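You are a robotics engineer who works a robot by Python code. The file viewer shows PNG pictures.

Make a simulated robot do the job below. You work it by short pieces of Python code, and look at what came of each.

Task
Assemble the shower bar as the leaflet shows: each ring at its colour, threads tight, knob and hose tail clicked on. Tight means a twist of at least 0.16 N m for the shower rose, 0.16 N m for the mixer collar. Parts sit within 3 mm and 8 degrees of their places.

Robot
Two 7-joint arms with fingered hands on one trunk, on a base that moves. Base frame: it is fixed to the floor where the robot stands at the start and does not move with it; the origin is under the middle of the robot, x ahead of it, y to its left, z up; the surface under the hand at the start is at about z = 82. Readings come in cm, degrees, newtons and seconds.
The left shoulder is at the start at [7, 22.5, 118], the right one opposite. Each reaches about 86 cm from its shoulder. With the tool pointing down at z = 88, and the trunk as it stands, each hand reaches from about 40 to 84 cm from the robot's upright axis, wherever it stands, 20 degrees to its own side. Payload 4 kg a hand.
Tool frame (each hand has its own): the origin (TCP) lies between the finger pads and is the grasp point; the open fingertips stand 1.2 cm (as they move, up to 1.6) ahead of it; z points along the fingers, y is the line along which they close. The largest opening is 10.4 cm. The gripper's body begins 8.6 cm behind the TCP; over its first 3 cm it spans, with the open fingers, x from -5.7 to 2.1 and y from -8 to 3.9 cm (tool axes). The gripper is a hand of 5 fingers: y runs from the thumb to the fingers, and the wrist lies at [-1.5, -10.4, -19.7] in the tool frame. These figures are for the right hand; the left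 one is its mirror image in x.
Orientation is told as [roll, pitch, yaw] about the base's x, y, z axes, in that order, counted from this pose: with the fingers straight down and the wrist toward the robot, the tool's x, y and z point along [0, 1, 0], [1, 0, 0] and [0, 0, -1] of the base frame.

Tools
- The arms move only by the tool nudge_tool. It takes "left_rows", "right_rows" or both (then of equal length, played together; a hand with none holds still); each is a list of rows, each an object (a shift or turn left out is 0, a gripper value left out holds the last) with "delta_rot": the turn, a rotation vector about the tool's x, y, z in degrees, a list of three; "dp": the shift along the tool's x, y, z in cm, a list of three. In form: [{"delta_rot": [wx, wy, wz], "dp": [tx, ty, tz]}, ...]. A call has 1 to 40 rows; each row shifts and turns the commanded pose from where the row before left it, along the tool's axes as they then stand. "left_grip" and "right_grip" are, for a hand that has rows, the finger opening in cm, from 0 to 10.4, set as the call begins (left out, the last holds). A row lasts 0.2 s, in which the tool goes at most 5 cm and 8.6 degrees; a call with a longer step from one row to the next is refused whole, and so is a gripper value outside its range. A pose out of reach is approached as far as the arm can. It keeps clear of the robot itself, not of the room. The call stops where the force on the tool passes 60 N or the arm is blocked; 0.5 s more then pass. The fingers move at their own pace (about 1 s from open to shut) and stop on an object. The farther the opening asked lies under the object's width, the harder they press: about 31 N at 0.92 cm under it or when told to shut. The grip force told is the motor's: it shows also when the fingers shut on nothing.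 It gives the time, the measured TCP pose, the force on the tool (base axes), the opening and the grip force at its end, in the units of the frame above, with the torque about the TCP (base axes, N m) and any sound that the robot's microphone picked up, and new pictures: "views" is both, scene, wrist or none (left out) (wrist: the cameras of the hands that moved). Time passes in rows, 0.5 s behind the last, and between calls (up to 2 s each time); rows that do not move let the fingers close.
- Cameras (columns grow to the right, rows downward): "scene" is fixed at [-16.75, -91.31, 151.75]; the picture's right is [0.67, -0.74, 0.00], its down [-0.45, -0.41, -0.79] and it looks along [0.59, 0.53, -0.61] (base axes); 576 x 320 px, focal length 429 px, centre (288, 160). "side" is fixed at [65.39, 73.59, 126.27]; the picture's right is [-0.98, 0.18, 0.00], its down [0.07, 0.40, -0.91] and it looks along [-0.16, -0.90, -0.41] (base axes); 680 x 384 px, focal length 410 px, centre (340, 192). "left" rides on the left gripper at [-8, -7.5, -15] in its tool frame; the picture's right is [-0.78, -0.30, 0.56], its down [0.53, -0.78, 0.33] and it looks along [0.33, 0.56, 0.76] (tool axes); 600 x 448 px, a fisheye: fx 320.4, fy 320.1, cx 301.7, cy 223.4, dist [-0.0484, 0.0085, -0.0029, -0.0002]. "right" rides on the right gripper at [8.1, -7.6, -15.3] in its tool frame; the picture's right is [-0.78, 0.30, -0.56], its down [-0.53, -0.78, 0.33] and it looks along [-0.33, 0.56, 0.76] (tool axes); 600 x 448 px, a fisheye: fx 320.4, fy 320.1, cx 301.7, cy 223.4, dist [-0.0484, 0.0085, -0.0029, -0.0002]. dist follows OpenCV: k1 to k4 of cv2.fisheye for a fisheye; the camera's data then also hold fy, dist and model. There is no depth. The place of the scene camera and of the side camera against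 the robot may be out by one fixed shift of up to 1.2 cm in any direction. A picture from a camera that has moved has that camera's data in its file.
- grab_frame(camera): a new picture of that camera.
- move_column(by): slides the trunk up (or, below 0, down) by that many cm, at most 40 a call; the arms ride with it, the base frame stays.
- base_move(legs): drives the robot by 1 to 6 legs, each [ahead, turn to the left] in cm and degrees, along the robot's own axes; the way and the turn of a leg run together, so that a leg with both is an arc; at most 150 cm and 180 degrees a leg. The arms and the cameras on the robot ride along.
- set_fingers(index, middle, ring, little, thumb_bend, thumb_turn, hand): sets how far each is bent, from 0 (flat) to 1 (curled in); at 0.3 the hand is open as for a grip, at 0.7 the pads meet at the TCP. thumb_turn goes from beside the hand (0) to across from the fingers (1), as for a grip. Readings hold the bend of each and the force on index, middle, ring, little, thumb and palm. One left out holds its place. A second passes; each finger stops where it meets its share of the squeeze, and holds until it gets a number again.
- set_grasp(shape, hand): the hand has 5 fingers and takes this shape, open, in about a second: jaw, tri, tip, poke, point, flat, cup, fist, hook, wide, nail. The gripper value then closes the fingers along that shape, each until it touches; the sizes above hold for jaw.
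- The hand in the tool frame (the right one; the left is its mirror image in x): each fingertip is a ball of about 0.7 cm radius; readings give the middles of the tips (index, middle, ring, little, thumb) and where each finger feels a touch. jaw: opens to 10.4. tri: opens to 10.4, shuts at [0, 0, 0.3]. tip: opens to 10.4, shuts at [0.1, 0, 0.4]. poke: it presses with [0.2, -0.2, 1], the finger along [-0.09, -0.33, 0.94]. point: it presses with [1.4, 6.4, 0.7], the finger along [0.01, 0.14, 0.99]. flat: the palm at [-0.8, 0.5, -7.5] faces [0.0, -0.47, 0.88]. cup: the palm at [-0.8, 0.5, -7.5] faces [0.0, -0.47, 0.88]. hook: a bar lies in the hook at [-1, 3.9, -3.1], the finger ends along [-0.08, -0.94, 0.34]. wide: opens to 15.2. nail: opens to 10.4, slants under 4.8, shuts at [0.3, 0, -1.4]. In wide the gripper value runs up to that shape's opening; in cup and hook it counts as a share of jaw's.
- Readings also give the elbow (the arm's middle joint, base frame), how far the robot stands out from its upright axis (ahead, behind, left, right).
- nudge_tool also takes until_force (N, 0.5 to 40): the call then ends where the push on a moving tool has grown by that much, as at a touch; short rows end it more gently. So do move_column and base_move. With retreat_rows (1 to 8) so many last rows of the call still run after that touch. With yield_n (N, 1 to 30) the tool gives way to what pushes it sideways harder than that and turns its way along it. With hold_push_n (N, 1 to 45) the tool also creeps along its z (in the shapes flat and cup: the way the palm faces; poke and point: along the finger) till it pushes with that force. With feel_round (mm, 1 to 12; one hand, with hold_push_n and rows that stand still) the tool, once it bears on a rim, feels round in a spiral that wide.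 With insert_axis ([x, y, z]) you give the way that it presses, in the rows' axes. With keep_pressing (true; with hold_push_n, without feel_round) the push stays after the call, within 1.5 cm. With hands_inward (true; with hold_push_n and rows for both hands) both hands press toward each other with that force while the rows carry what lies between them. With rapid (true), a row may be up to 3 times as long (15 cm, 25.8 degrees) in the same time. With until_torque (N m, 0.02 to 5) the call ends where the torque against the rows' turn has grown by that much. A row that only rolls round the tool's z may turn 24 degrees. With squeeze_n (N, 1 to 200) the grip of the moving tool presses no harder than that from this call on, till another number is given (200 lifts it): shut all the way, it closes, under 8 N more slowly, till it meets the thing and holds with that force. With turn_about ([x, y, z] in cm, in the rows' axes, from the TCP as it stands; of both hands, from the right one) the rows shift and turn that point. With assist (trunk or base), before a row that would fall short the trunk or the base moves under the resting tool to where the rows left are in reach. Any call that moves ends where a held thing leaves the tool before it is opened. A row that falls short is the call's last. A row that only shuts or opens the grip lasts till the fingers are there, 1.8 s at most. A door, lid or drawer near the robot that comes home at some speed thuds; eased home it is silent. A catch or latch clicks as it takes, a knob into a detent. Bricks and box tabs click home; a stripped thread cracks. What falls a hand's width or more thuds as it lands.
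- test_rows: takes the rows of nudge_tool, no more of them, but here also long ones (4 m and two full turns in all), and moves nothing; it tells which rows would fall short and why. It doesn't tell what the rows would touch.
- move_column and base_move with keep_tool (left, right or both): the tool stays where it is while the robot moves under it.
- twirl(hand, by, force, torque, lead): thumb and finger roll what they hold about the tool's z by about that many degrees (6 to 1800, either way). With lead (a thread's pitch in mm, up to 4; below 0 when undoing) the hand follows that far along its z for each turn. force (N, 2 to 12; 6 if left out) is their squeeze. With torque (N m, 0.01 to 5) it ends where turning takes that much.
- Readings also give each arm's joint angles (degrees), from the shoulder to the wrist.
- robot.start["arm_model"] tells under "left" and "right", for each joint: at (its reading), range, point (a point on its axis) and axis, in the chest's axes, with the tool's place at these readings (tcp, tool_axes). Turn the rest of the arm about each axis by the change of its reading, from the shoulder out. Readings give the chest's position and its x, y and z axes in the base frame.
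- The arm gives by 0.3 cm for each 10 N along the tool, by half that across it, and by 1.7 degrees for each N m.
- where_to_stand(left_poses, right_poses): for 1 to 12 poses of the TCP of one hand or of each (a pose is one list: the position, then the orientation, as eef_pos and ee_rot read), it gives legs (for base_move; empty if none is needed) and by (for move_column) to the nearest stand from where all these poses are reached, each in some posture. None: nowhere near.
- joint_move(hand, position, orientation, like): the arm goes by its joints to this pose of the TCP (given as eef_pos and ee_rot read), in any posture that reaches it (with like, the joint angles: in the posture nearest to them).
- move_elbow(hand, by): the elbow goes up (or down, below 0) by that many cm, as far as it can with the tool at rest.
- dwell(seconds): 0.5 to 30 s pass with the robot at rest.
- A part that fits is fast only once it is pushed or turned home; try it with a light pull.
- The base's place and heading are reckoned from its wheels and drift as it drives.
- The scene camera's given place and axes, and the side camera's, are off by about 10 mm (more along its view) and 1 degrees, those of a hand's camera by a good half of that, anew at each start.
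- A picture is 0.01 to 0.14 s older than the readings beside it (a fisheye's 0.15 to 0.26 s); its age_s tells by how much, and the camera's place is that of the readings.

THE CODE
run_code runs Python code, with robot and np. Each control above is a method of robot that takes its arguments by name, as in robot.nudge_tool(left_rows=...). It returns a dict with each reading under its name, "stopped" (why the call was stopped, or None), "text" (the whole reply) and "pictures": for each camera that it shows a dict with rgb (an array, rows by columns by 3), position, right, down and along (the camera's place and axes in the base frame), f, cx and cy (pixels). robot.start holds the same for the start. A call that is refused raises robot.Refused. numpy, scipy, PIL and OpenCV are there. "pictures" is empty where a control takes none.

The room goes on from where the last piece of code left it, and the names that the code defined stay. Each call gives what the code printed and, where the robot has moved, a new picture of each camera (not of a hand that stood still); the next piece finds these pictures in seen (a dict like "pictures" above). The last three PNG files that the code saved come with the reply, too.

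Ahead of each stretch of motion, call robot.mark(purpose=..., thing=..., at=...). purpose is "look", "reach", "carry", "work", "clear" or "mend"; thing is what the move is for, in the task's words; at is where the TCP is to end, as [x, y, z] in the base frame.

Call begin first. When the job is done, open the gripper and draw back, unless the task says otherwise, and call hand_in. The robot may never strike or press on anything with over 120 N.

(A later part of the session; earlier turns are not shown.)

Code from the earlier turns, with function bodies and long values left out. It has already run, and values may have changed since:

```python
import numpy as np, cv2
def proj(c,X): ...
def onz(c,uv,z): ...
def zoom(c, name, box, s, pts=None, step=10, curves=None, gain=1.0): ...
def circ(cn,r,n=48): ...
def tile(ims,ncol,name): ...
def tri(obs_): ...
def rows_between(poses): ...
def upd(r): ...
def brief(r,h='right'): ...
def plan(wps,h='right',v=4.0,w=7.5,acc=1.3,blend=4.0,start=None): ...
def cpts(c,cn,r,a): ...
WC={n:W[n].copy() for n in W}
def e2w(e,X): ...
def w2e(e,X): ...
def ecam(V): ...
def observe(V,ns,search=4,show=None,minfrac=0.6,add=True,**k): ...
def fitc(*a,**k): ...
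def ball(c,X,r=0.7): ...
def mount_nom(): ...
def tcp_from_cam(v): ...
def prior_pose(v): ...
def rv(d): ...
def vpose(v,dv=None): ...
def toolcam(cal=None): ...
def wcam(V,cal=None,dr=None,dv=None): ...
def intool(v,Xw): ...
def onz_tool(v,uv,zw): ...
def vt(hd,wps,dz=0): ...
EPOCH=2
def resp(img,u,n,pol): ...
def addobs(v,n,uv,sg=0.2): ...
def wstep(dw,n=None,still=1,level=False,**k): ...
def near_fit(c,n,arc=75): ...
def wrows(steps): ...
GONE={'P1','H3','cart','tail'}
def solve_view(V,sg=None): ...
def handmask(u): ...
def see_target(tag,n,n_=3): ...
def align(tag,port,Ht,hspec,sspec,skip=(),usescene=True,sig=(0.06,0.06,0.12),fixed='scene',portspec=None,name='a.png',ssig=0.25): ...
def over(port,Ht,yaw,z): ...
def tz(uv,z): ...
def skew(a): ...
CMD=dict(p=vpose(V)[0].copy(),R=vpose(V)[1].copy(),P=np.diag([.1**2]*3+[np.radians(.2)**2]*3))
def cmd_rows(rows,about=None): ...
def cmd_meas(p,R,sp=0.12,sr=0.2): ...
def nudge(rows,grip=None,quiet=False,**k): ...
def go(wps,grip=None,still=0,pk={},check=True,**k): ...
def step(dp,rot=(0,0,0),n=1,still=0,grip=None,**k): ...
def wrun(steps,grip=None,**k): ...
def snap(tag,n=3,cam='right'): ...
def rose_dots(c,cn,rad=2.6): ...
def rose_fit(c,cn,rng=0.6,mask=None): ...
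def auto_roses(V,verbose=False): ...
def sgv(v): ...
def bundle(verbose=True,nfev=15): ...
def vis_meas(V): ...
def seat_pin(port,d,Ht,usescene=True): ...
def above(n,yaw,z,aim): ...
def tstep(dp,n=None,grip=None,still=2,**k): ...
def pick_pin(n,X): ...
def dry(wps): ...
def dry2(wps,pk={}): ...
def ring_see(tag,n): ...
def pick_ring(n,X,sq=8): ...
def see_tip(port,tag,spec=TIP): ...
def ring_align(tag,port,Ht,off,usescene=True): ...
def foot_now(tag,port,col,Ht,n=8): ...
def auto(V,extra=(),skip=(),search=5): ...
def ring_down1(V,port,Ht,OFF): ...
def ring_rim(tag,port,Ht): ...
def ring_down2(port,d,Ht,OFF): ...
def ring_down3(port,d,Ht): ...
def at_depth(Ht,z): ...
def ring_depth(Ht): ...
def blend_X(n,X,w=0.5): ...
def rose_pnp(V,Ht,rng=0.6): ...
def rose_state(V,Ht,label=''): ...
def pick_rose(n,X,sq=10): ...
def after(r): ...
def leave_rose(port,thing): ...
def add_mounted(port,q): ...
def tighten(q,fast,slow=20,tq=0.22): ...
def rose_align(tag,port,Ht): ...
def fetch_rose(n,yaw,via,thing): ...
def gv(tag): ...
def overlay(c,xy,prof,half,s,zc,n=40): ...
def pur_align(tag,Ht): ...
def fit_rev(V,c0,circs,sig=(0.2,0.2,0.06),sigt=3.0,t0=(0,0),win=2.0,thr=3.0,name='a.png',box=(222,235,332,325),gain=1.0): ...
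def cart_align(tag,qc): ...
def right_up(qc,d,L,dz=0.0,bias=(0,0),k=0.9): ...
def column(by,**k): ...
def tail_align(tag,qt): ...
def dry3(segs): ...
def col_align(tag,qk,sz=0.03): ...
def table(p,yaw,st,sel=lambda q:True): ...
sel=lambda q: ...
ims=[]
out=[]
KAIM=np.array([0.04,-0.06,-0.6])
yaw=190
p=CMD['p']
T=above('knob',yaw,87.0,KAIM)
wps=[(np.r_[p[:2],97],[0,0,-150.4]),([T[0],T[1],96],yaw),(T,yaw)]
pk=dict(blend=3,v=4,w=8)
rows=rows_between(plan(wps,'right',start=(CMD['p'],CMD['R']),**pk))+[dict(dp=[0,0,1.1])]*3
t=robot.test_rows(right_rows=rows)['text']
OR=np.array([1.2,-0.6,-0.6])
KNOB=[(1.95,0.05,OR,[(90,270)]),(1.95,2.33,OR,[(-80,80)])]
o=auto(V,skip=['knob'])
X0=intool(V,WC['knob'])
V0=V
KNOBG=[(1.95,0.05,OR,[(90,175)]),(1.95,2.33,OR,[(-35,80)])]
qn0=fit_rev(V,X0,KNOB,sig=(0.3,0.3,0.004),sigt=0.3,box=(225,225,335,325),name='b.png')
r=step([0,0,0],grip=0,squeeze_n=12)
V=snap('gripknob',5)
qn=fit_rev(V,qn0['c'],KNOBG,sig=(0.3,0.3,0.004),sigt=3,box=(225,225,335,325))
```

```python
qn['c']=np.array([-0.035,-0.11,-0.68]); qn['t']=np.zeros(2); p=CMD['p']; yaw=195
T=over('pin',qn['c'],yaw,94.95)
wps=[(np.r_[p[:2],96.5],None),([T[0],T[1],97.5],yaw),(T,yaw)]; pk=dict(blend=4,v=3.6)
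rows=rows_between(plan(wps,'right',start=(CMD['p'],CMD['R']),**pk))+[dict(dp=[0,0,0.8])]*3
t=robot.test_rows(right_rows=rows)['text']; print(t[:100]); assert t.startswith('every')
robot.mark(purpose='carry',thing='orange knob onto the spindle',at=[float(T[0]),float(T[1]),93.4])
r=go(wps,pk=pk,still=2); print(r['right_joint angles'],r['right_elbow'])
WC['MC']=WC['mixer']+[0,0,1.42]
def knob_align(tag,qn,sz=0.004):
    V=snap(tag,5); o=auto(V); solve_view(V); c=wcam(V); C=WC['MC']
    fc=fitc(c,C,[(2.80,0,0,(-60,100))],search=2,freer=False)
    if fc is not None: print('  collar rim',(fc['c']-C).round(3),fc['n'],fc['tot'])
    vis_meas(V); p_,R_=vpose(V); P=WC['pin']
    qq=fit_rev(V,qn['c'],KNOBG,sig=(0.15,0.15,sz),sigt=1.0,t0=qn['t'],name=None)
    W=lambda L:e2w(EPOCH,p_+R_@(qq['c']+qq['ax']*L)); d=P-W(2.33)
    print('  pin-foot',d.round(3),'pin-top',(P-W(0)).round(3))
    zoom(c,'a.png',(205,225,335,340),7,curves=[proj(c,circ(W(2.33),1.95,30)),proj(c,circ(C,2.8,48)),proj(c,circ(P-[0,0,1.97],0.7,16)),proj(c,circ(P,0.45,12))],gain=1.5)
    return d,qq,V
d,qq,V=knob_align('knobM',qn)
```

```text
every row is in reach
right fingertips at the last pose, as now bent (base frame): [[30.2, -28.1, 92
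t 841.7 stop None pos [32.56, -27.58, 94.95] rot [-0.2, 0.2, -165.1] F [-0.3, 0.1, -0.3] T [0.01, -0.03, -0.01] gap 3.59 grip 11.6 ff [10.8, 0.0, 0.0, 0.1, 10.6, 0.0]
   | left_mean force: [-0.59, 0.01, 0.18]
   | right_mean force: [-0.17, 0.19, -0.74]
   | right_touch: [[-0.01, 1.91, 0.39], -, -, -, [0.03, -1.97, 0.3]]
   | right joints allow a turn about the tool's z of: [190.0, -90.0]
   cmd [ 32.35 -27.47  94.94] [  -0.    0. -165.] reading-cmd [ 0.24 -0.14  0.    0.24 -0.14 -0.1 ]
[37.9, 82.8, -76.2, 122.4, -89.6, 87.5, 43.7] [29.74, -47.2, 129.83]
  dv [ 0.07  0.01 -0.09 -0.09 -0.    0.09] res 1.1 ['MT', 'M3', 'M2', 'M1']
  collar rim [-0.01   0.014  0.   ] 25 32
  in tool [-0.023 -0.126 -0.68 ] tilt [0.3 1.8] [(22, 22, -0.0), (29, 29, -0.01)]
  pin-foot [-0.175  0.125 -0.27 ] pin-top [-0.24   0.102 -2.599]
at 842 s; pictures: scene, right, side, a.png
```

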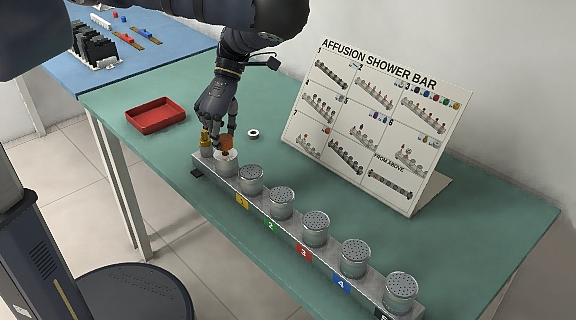

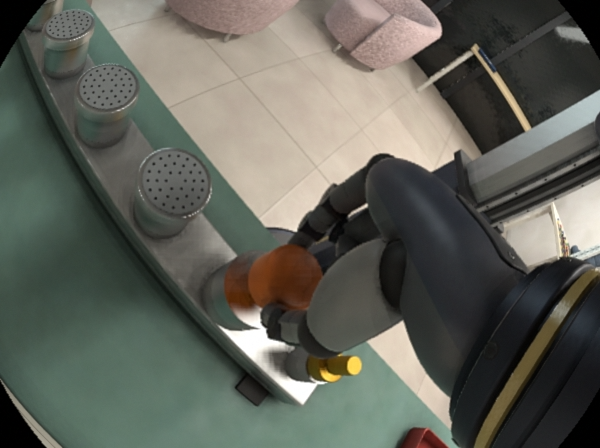

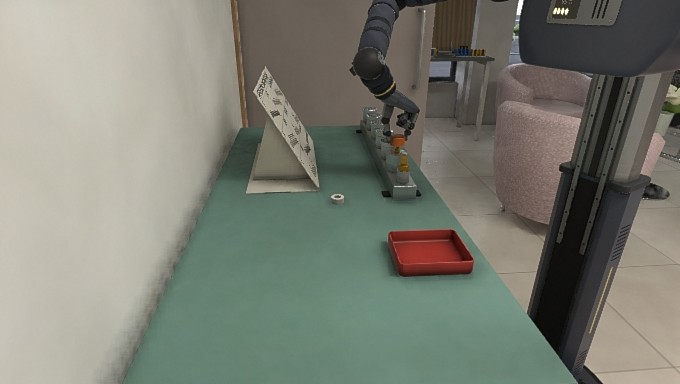

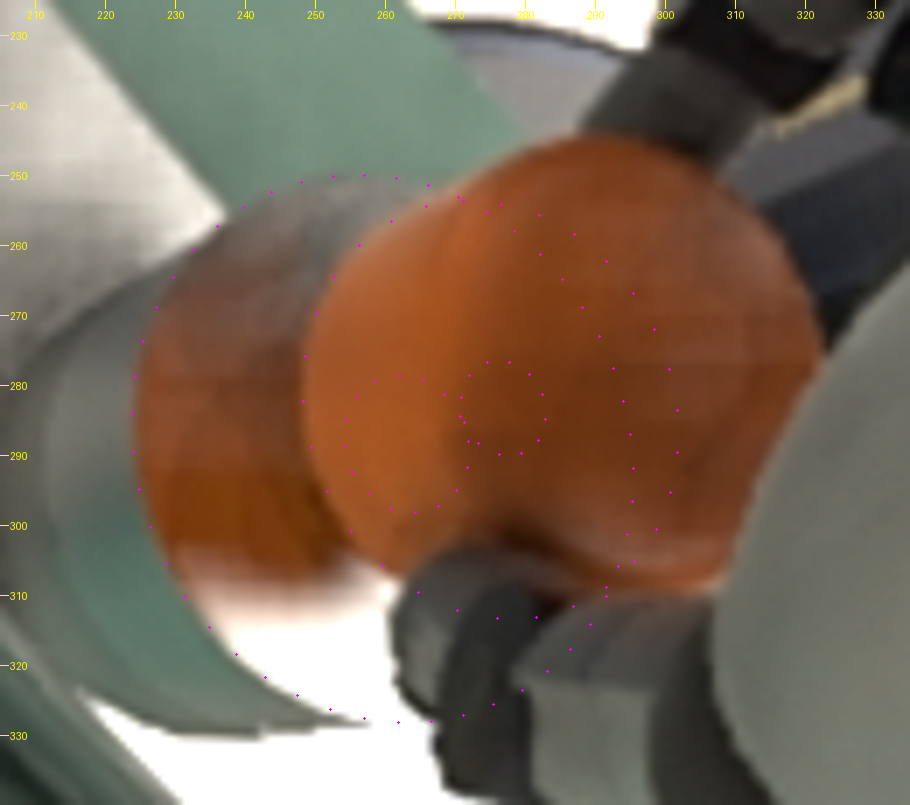

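```python
r=wrun([[-0.19,0.105,-0.03],[0,0,0],[0,0,0]])
d,qq,V=knob_align('knobM2',qn)
```

```text
t 842.4 stop None pos [32.36, -27.45, 94.9] rot [-0.2, 0.2, -165.0] F [0.4, -0.2, -0.2] T [0.01, 0.03, 0.01] gap 3.59 grip 12.3 ff [10.7, 0.1, 0.0, 0.0, 10.6, 0.0]
   | left_mean force: [-0.31, -0.27, -0.12]
   | right_mean force: [0.12, -0.28, -0.15]
   | right_touch: [[-0.05, 1.9, 0.36], -, -, -, [-0.03, -2.02, 0.24]]
   | right joints allow a turn about the tool's z of: [190.0, -90.0]
   cmd [ 32.21 -27.39  94.89] [-1.00e-01  1.00e-01 -1.65e+02] reading-cmd [ 0.16 -0.07  0.    0.17 -0.13 -0.02]
  dv [-0.02  0.01 -0.06 -0.15  0.01 -0.  ] res 1.0 ['MT', 'M3', 'M2', 'M1']
  collar rim [-0.01   0.027  0.   ] 23 32
  in tool [-0.021 -0.131 -0.68 ] tilt [0.3 2. ] [(22, 22, -0.01), (29, 29, -0.09)]
  pin-foot [ 0.084  0.04  -0.28 ] pin-top [ 0.012  0.015 -2.609]
at 842 s; pictures: scene, side, a.png
```

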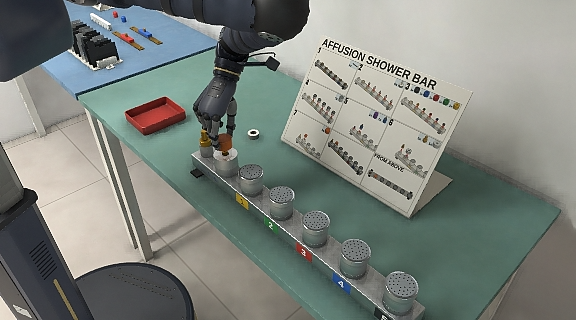

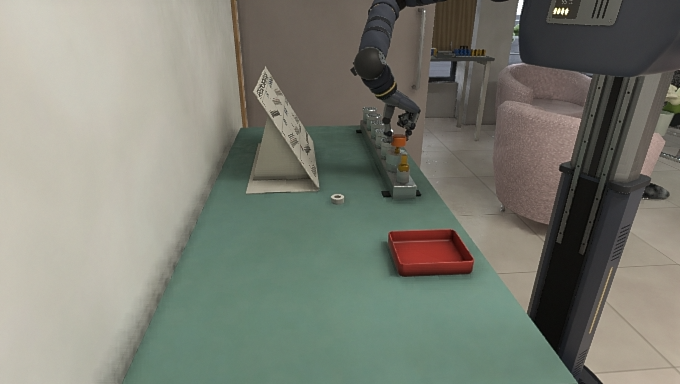

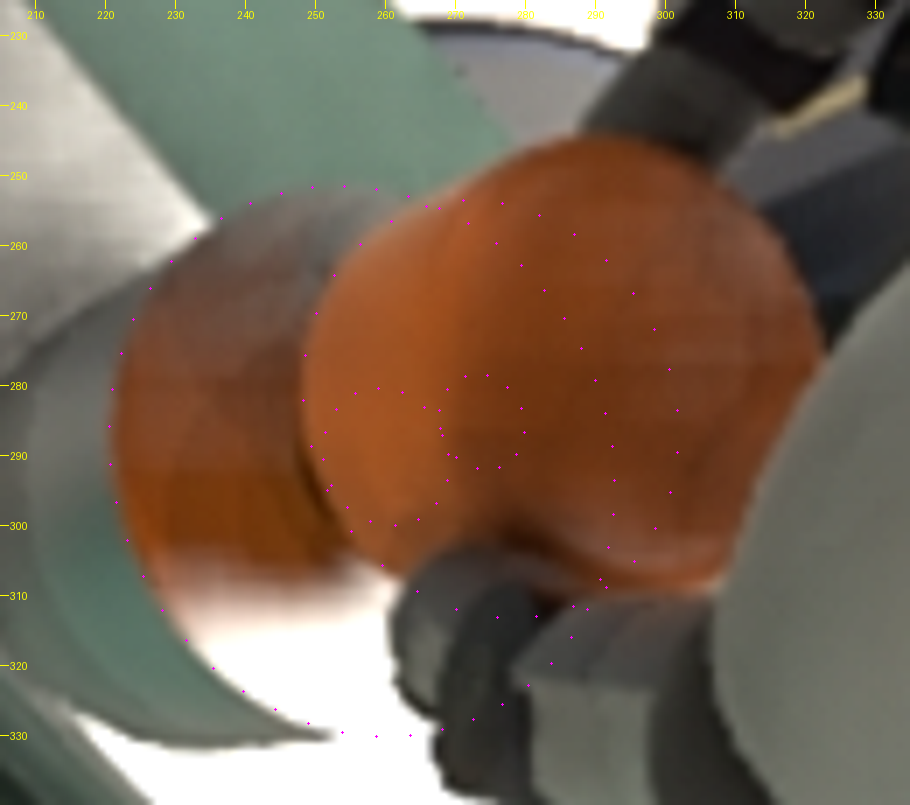

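```python
r=wrun([[0.035,0.045,-0.1]]+[[0,0,-0.1]]*17,until_force=3.0)
r=upd(robot.dwell(seconds=0.5)); brief(r)
d,qq,V=knob_align('knobM3',qn)
```

```text
t 844.0 stop stopped in row 6 (right hand): the force on the tool changed by as much as was asked; the commanded pose now lies on the row's line, as far along as the tool got pos [32.25, -27.39, 94.78] rot [-0.2, 0.2, -165.1] F [-0.4, 0.0, 1.0] T [-0.02, -0.02, 0.01] gap 3.59 grip 12.5 ff [11.1, 0.1, 0.0, 0.0, 11.2, 0.1]
   | right_touch: [[-0.16, 1.89, 0.4], -, -, -, [-0.02, -2.05, 0.29]]
   | right joints allow a turn about the tool's z of: [190.0, -90.0]
   | stopped in row 6 (right hand): the force on the tool changed by as much as was asked; the commanded pose now lies on the row's line, as far along as the tool got
   cmd [ 32.26 -27.35  94.78] [-1.00e-01  1.00e-01 -1.65e+02] reading-cmd [-0.01 -0.04  0.    0.14 -0.11 -0.13]
t 844.5 stop None pos [32.25, -27.38, 94.77] rot [-0.2, 0.2, -165.1] F [0.2, 0.7, 1.0] T [-0.01, -0.02, 0.02] gap 3.59 grip 11.8 ff [11.1, 0.0, 0.0, 0.0, 11.2, 0.0]
   | left_mean force: [0.19, 0.07, 0.01]
   | right_mean force: [0.45, -0.2, 1.28]
   | right_touch: [[-0.05, 1.91, 0.42], -, -, -, [0.0, -1.94, 0.29]]
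  dv [-0.08  0.05 -0.08 -0.15  0.01  0.05] res 1.2 ['MT', 'M3', 'M2', 'M1']
  collar rim [-0.009  0.02   0.   ] 23 32
  in tool [-0.025 -0.118 -0.68 ] tilt [0.6 2.5] [(22, 22, -0.05), (29, 29, -0.01)]
  pin-foot [ 0.195 -0.063 -0.098] pin-top [ 0.108 -0.105 -2.426]
at 845 s; pictures: scene, side, a.png
```

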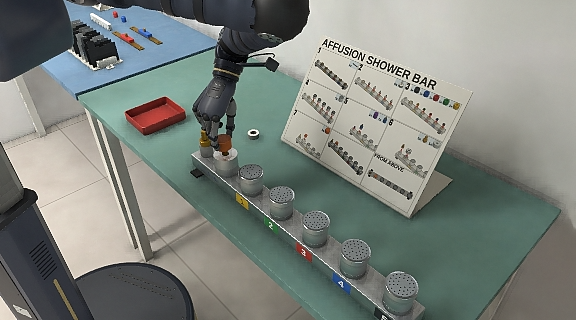

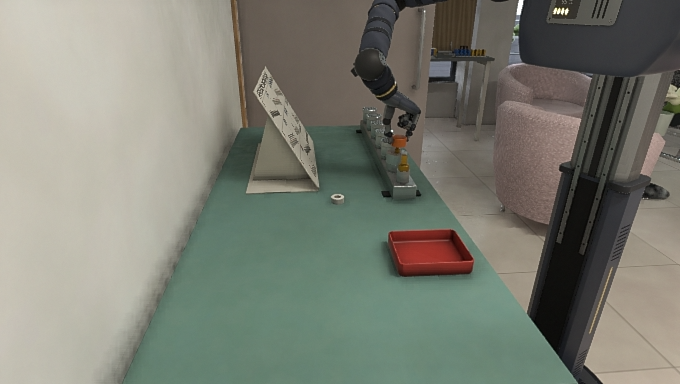

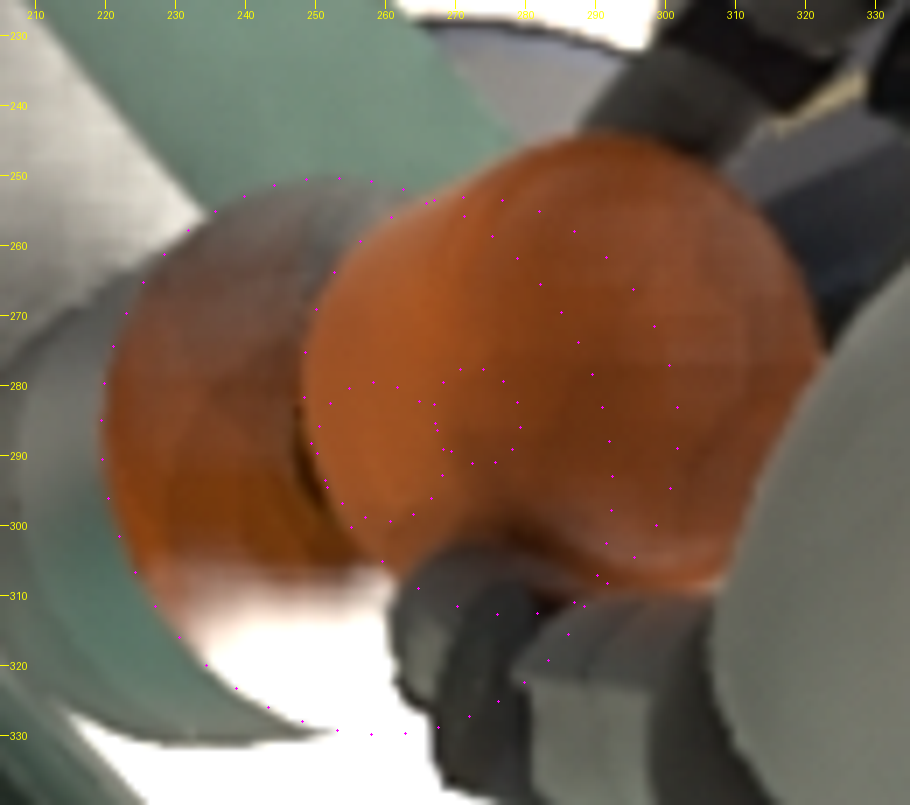

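```python
r=wrun([[0.05,-0.02,0.08],[0.09,-0.03,0.02],[0,0,0],[0,0,0]])
d,qq,V=knob_align('knobM4',qn)
```

```text
t 845.4 stop None pos [32.37, -27.28, 94.77] rot [-0.2, 0.2, -165.1] F [0.0, -0.3, -0.3] T [-0.04, 0.01, -0.01] gap 3.59 grip 11.4 ff [10.9, 0.0, 0.1, 0.1, 10.9, 0.0]
   | left_mean force: [-0.14, 0.08, -0.46]
   | right_mean force: [-0.12, 0.42, -0.24]
   | right_touch: [[0.0, 1.9, 0.39], -, -, -, [-0.05, -2.03, 0.33]]
   | right joints allow a turn about the tool's z of: [190.0, -90.0]
   cmd [ 32.39 -27.39  94.81] [-1.00e-01  1.00e-01 -1.65e+02] reading-cmd [-0.02  0.12 -0.06  0.12 -0.1  -0.11]
  dv [-0.08  0.05 -0.06 -0.07  0.01  0.02] res 0.9 ['MT', 'M3', 'M2', 'M1']
  collar rim [-0.006  0.013  0.   ] 25 32
  in tool [-0.033 -0.115 -0.68 ] tilt [0.6 1.7] [(22, 22, -0.01), (29, 29, -0.06)]
  pin-foot [ 0.032 -0.084 -0.108] pin-top [-0.027 -0.119 -2.437]
at 845 s; pictures: scene, side, a.png
```

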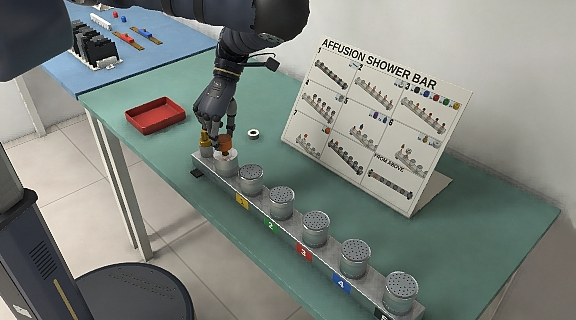

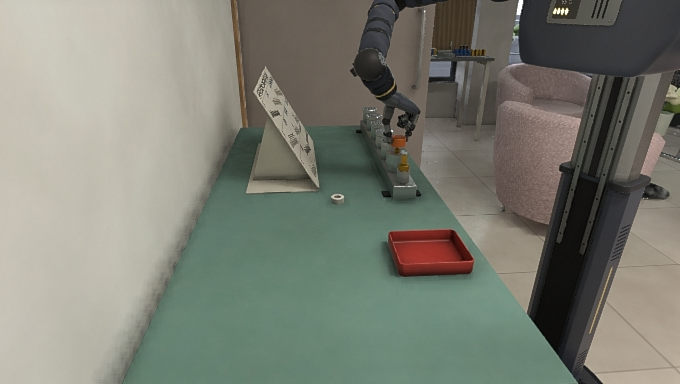

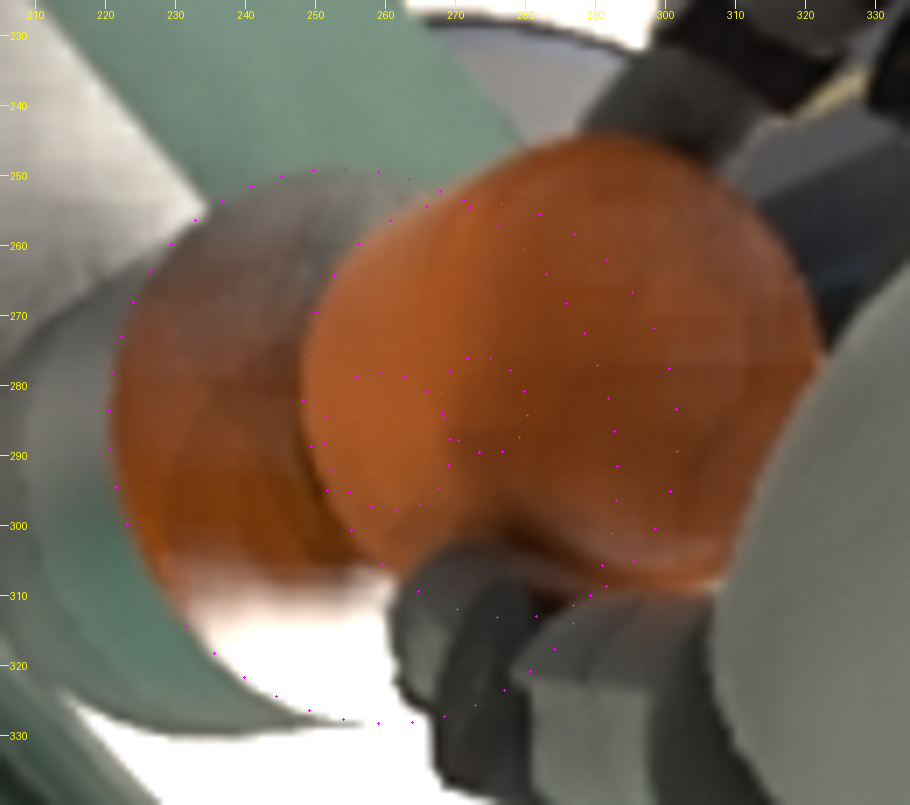

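```python
r=wrun([[0.0,-0.07,0.0]]+[[0,0,-0.08]]*4+[[0,0,-0.1]]*12,until_force=3.0)
r=upd(robot.dwell(seconds=0.5)); brief(r)
d,qq,V=knob_align('knobM5',qn)
```

```text
t 849.1 stop stopped in row 16 (right hand): the force on the tool changed by as much as was asked; the commanded pose now lies on the row's line, as far along as the tool got pos [32.48, -27.5, 93.61] rot [-0.2, 0.2, -165.1] F [0.9, -0.8, 0.3] T [-0.03, -0.01, -0.03] gap 3.56 grip 7.4 ff [5.8, 0.0, 0.1, 0.0, 6.1, 0.0]
   | right_touch: [[-0.15, 1.87, 0.4], -, -, -, [0.0, -1.95, 0.32]]
   | right joints allow a turn about the tool's z of: [170.0, -100.0]
   | heard: snap
   | stopped in row 16 (right hand): the force on the tool changed by as much as was asked; the commanded pose now lies on the row's line, as far along as the tool got
   cmd [ 32.39 -27.46  93.61] [-1.00e-01  1.00e-01 -1.65e+02] reading-cmd [ 0.1  -0.05  0.    0.11 -0.08 -0.1 ]
t 849.6 stop None pos [32.47, -27.49, 93.62] rot [-0.2, 0.2, -165.1] F [0.7, -0.6, -0.2] T [0.01, 0.01, -0.03] gap 3.57 grip 7.4 ff [5.8, 0.0, 0.1, 0.0, 6.1, 0.1]
   | left_mean force: [-0.06, 0.2, 0.06]
   | right_mean force: [0.69, -0.36, -0.29]
   | right_touch: [[-0.04, 1.87, 0.38], -, -, -, [0.01, -2.02, 0.34]]
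  dv [-0.03  0.03 -0.05 -0.07  0.    0.04] res 0.9 ['MT', 'M3', 'M2', 'M1']
  collar rim [-0.016  0.028  0.   ] 23 32
  in tool [-0.047 -0.13  -0.68 ] tilt [0.3 2.1] [(22, 22, -0.0), (27, 29, -0.01)]
  pin-foot [-0.026  0.013  1.034] pin-top [-0.102 -0.015 -1.295]
at 850 s; pictures: scene, right, side, a.png
```

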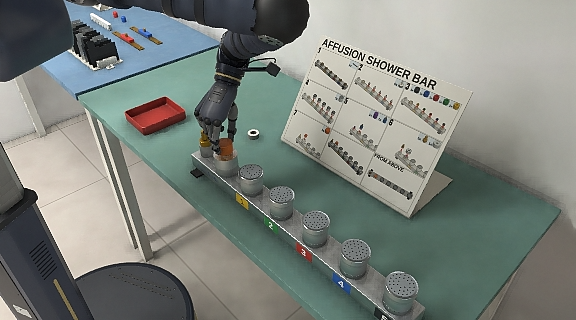

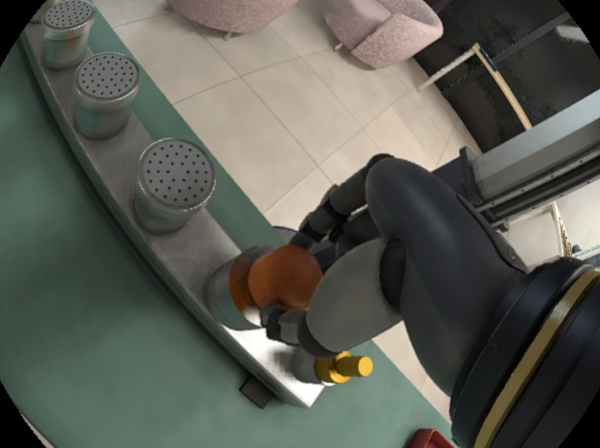

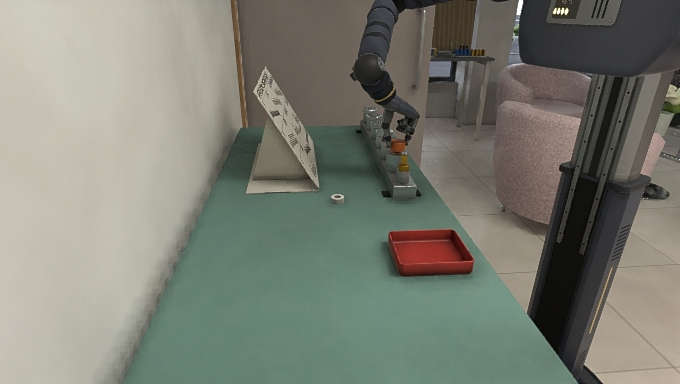

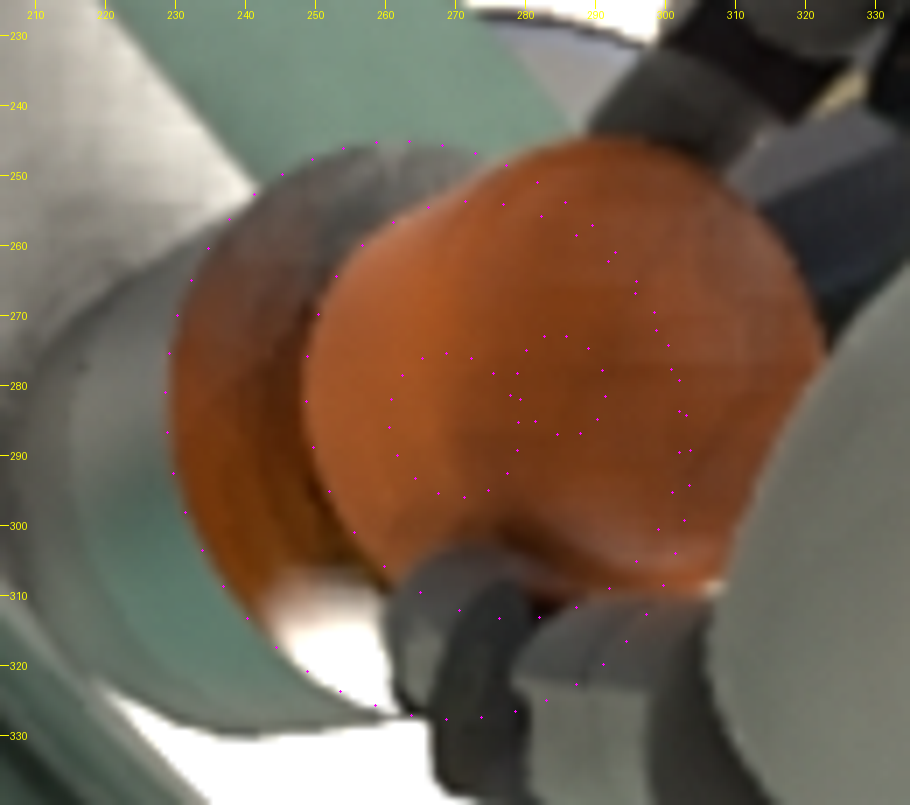

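```python
p=CMD['p']; robot.mark(purpose='work',thing='orange knob: press home and try it',at=[float(v) for v in p])
r=wrun([[0,0,0],[0,0,0]]+[[0,0,-0.07]]*9,grip=0,squeeze_n=18,until_force=9.0)
r=upd(robot.dwell(seconds=0.5)); brief(r)
d,qq,V=knob_align('knobM6',qn)
```

```text
t 852.6 stop stopped in row 11 (right hand): the force on the tool changed by as much as was asked; the commanded pose now lies on the row's line, as far along as the tool got pos [32.51, -27.49, 93.36] rot [-0.2, 0.3, -165.1] F [1.1, -0.6, 1.9] T [-0.04, 0.0, -0.04] gap 3.38 grip 18.4 ff [17.5, 0.1, 0.0, 0.0, 17.9, 0.0]
   | right_touch: [[0.0, 1.85, 0.35], -, -, -, [-0.01, -1.94, 0.22]]
   | right joints allow a turn about the tool's z of: [170.0, -100.0]
   | stopped in row 11 (right hand): the force on the tool changed by as much as was asked; the commanded pose now lies on the row's line, as far along as the tool got
   cmd [ 32.4  -27.46  93.36] [-1.00e-01  1.00e-01 -1.65e+02] reading-cmd [ 0.12 -0.03  0.    0.12 -0.17 -0.09]
t 853.1 stop None pos [32.5, -27.5, 93.36] rot [-0.2, 0.3, -165.1] F [-0.1, -0.9, 2.0] T [0.02, -0.05, -0.01] gap 3.38 grip 17.8 ff [17.6, 0.0, 0.1, 0.1, 18.0, 0.0]
   | left_mean force: [0.18, 0.01, 0.34]
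   | right_mean force: [0.76, -1.44, 2.57]
   | right_touch: [[0.06, 1.89, 0.33], -, -, -, [-0.01, -1.96, 0.16]]
  dv [-0.06  0.02 -0.02 -0.12  0.01 -0.02] res 0.8 ['MT', 'M3', 'M2', 'M1']
  collar rim [-0.019  0.031  0.   ] 23 32
  in tool [-0.125 -0.027 -0.681] tilt [0.1 1.9] [(22, 22, -0.1), (29, 29, -0.05)]
  pin-foot [ 0.103 -0.022  1.203] pin-top [ 0.034 -0.039 -1.126]
at 853 s; pictures: scene, side, a.png
```

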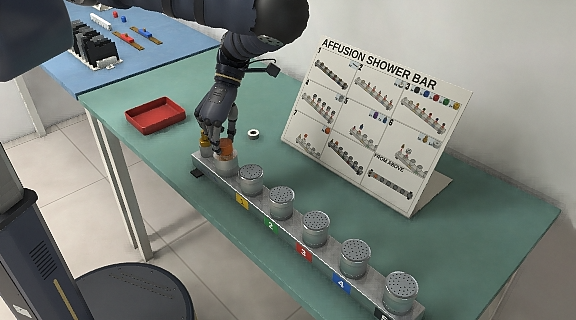

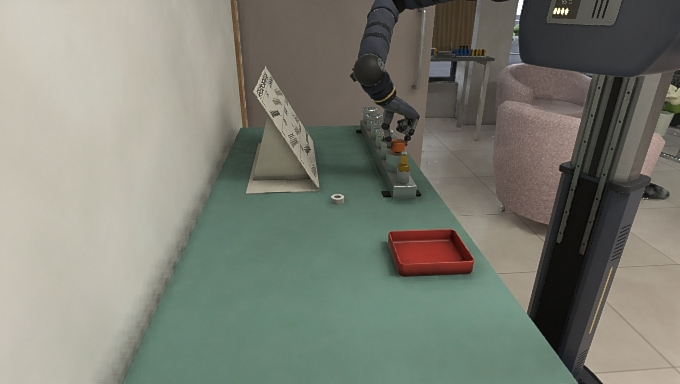

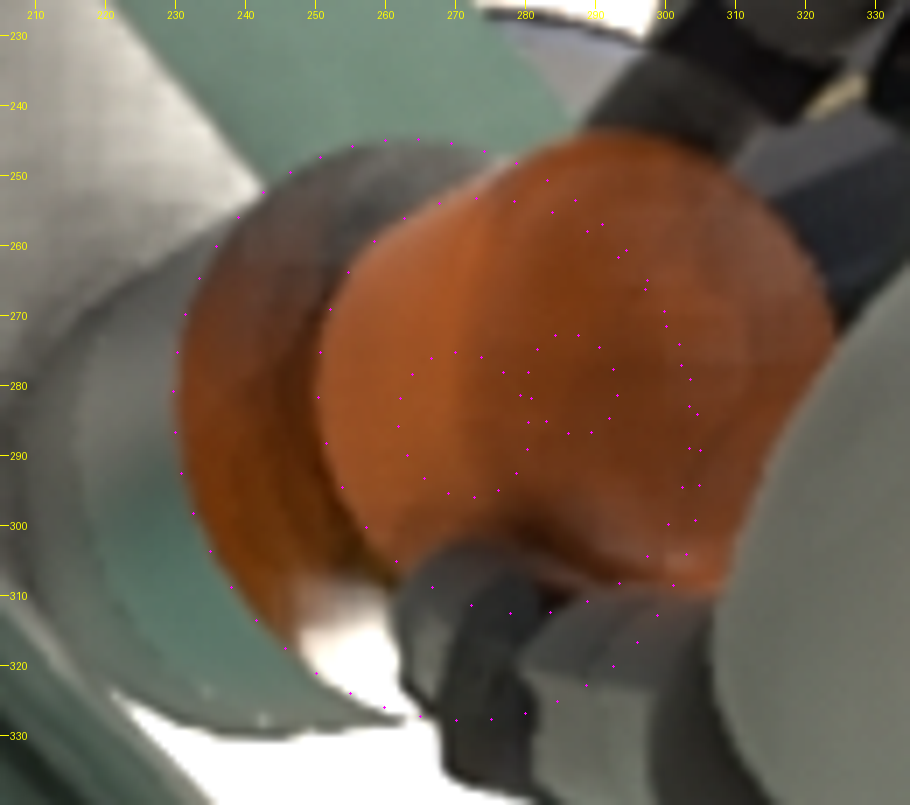

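```python
r=wrun([[0,0,0.06]]*9,until_force=6.5)
r=upd(robot.dwell(seconds=0.5)); brief(r)
qn2=dict(c=np.array([-0.04,-0.11,-0.82]),t=np.zeros(2))
d,qq,V=knob_align('knobM7',qn2)
```

```text
t 855.0 stop None pos [32.49, -27.47, 93.72] rot [-0.2, 0.2, -165.1] F [1.8, -1.7, -5.4] T [0.01, -0.04, 0.01] gap 3.21 grip 18.1 ff [15.9, 0.0, 0.0, 0.0, 16.2, 0.0]
   | right_touch: [[-0.07, 1.91, 0.41], -, -, -, [-0.07, -2.15, 0.31]]
   | right joints allow a turn about the tool's z of: [170.0, -100.0]
   cmd [ 32.4  -27.46  93.86] [-1.00e-01  1.00e-01 -1.65e+02] reading-cmd [ 0.09 -0.01 -0.2   0.09 -0.06 -0.08]
t 855.5 stop None pos [32.48, -27.47, 93.73] rot [-0.2, 0.2, -165.1] F [0.9, -1.1, -4.5] T [-0.02, 0.01, 0.03] gap 3.21 grip 17.7 ff [15.9, 0.0, 0.1, 0.0, 16.1, 0.1]
   | left_mean force: [0.11, 0.2, 0.2]
   | right_mean force: [0.83, -1.33, -4.54]
   | right_touch: [[-0.16, 1.9, 0.36], -, -, -, [-0.11, -2.1, 0.23]]
  dv [-0.09 -0.04 -0.1  -0.04  0.    0.1 ] res 1.1 ['MT', 'M3', 'M2', 'M1']
  collar rim [-0.009  0.025  0.   ] 24 32
  in tool [-0.181 -0.208 -0.82 ] tilt [3.4 0.3] [(22, 22, 0.1), (27, 29, 0.01)]
  pin-foot [-0.132  0.02   0.732] pin-top [-0.105 -0.11  -1.594]
at 856 s; pictures: scene, right, side, a.png
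```

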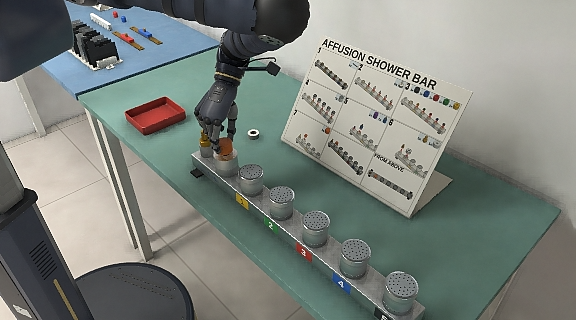

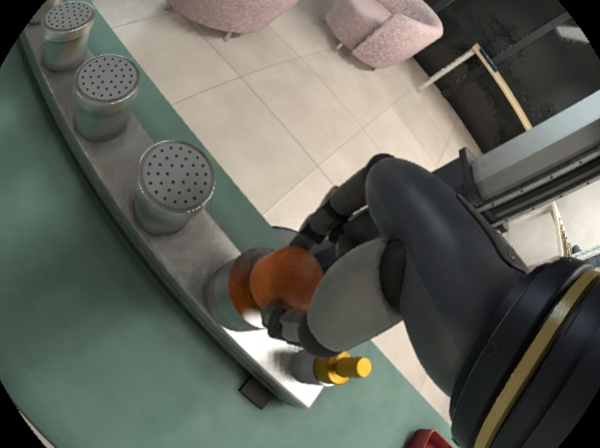

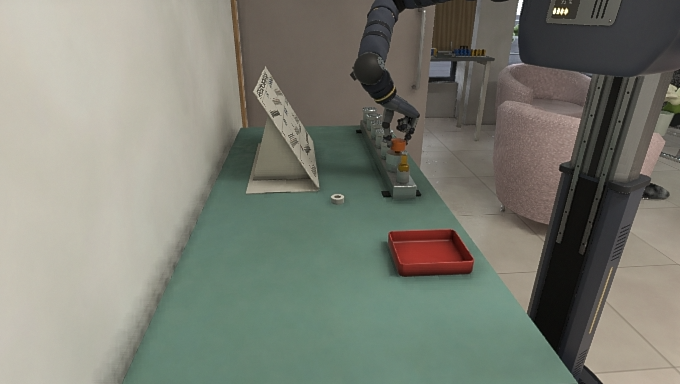

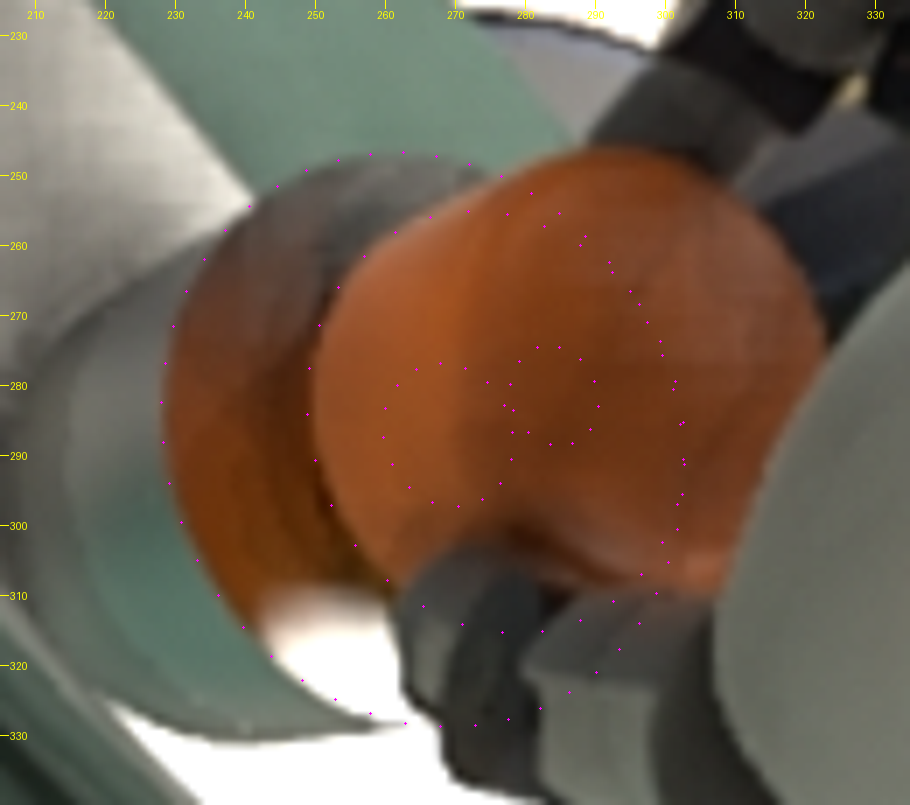

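```python
p=CMD['p']; robot.mark(purpose='clear',thing='orange knob on the spindle',at=[float(p[0]),float(p[1]),97])
r=wrun([[0,0,-0.25],[0,0,0],[0,0,0],[0,0,0.6],[0,0,1.2],[0,0,1.2],[0,0,0.6],[0,0,0],[0,0,0]],grip=8.0)
V=snap('knobfree',6); o=auto(V); solve_view(V); vis_meas(V); c=wcam(V); p_,R_=vpose(V)
K0=WC['pin']+[0,0,1.27]
qq=fit_rev(V,intool(V,K0),KNOB,sig=(0.15,0.15,0.2),sigt=2,box=(195,235,315,345),gain=1.3)
print(e2w(EPOCH,p_+R_@qq['c'])-WC['pin'], np.degrees(R_@qq['ax'])[:2])
Sd=snap('sd',8,'side'); Sc=snap('sc',8,'scene')
pr=[(1.95,K0[2]),(1.95,K0[2]-2.33),(2.8,90.96),(2.8,88.3)]
tile([overlay(wcam(Sd),K0[:2],pr,24,12,91,20),overlay(wcam(Sc),K0[:2],pr,24,12,91,20)],2,'b.png')
```

```text
t 857.4 stop None pos [32.37, -27.44, 97.17] rot [-0.3, 0.2, -165.1] F [0.6, -0.1, 0.7] T [-0.04, 0.01, -0.01] gap 7.98 grip 0.0 ff [0.0, 0.0, 0.0, 0.0, 0.0, 0.0]
   | left_mean force: [-0.5, -0.07, -0.2]
   | right_mean force: [-0.04, 0.54, 0.6]
   | right joints allow a turn about the tool's z of: [170.0, -70.0]
   cmd [ 32.4  -27.46  97.17] [-1.00e-01  1.00e-01 -1.65e+02] reading-cmd [-0.03  0.02  0.    0.18 -0.03 -0.08]
  dv [-0.09  0.03  0.08 -0.04  0.01 -0.01] res 0.4 ['M3', 'M2', 'M1']
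  in tool [ 0.196 -0.306  2.912] tilt [1.  0.8] [(45, 45, -0.01), (40, 40, -0.0)]
[ 0.18318914 -0.14430007  1.39855618] [-0.51568185 -0.84927354]
at 857 s; pictures: scene, right, side, a.png, b.png
```

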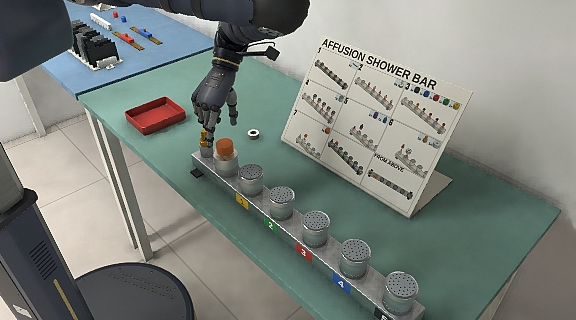

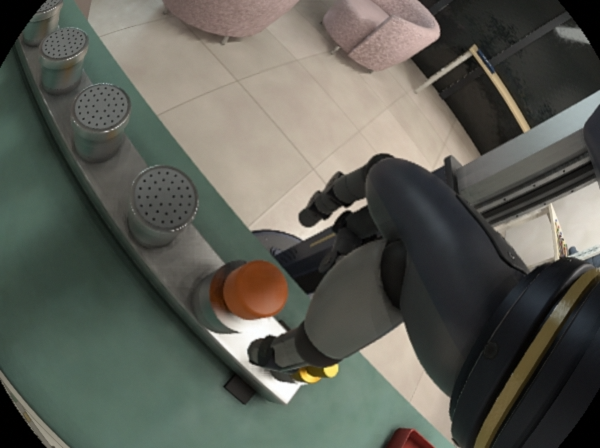

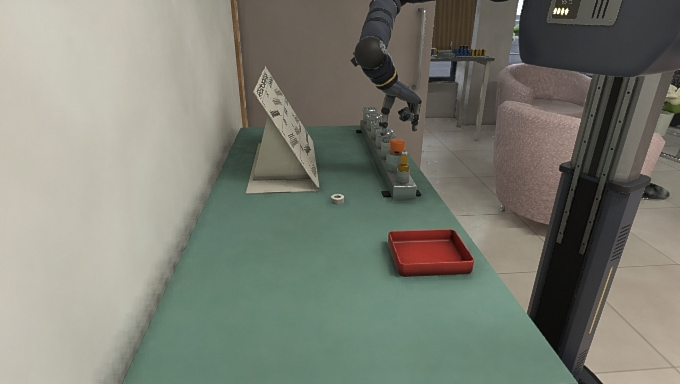

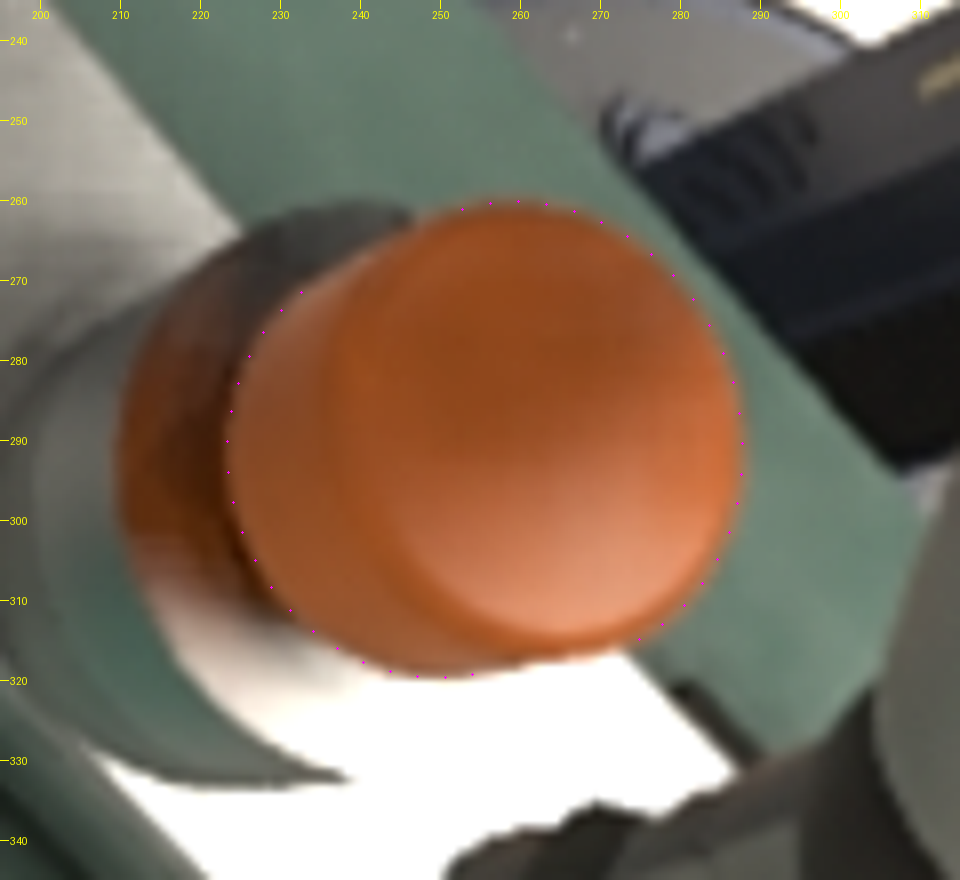

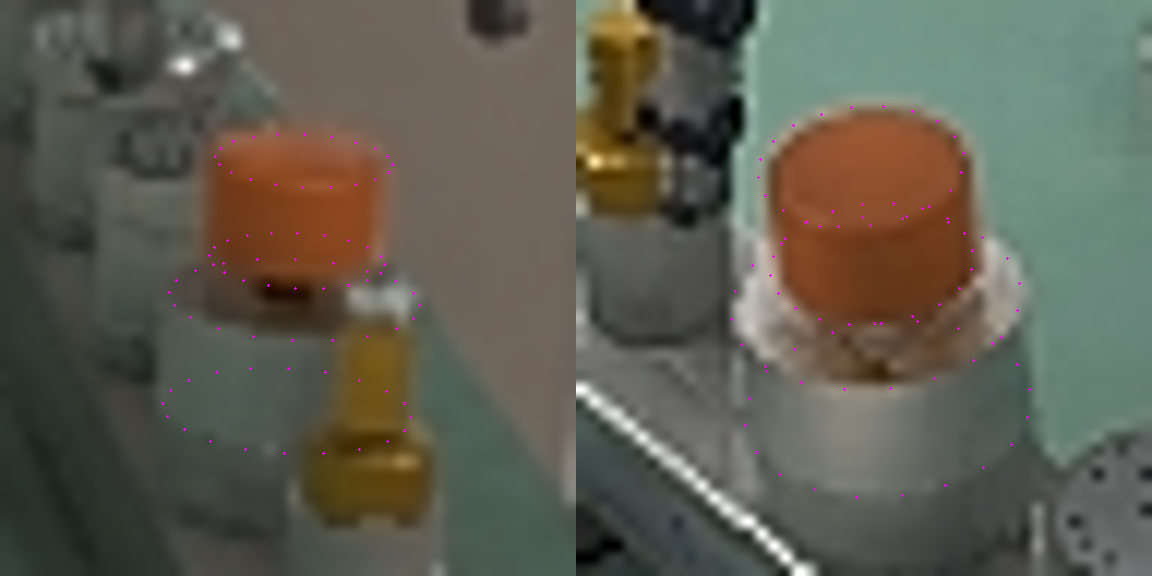

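```python
p=CMD['p']; wps=[([p[0]+1,p[1]+2,103],None),([39,-8,108],185)]
print(dry2(wps,dict(blend=4,v=3.5)))
robot.mark(purpose='clear',thing='finished shower bar',at=[39,-8,108])
r=go(wps,grip=10.4,pk=dict(blend=4,v=3.5),still=2)
V=snap('final',6); o=auto(V); solve_view(V); c=wcam(V); p_,R_=vpose(V)
Vk=gv('knobfree'); obs=[]
for v in (Vk,V):
    p1,R1=vpose(v)
    qq=fit_rev(v,intool(v,K0+[0.1,-0.08,0.05]),KNOB,sig=(0.2,0.2,0.004),sigt=0.5,name=None); Xw=e2w(EPOCH,p1+R1@qq['c']); obs.append((wcam(v),proj(wcam(v),Xw)[0]))
Kf=tri(obs); print('knob top - mixer rim',(Kf-WC['mixer']).round(2),' at snap:',(WC['pin']-WC['mixer']+[0.1,0.015,1.295]).round(2))
for n in o:
    if n[0]=='M': print(n,(onz(c,o[n]['uv'],WC[n][2])-WC[n]).round(2))
Sd=snap('sd',8,'side'); Sc=snap('sc',8,'scene')
zoom(Sc,'a.png',(170,115,440,320),4,step=0); zoom(V,'b.png',(0,0,330,330),3,step=0)
```

```text
(10, 'ok')
t 860.0 stop None pos [39.08, -8.05, 107.97] rot [0.1, 0.2, -174.8] F [0.3, -1.0, 0.3] T [-0.04, 0.03, -0.02] gap 8.97 grip 0.1 ff [0.1, 0.1, 0.1, 0.1, 0.0, 0.1]
   | left_mean force: [0.2, 0.05, -0.07]
   | right_mean force: [0.39, -0.12, 0.04]
   | right joints allow a turn about the tool's z of: [100.0, -130.0]
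   cmd [ 39.  -8. 108.] [   0.    0. -175.] reading-cmd [ 0.08 -0.05 -0.03 -0.08 -0.21  0.2 ]
  dv [-0.06  0.    0.02 -0.02  0.02 -0.  ] res 0.5 ['MT', 'M2', 'M1']
  in tool [ 0.146 -0.255  2.99 ] tilt [ 1.8 -0.1] [(45, 45, -0.1), (40, 40, -0.09)]
  in tool [18.808  8.285 13.712] tilt [ 0.  -0.1] [(45, 45, -0.0), (40, 40, -0.09)]
knob top - mixer rim [ 0.03 -0.02  4.73]  at snap: [0.01 0.1  4.7 ]
MT [0.02 0.   0.  ]
M2 [0.01 0.02 0.  ]
M1 [-0.01 -0.01  0.  ]
at 863 s; pictures: scene, right, side, a.png, b.png
```

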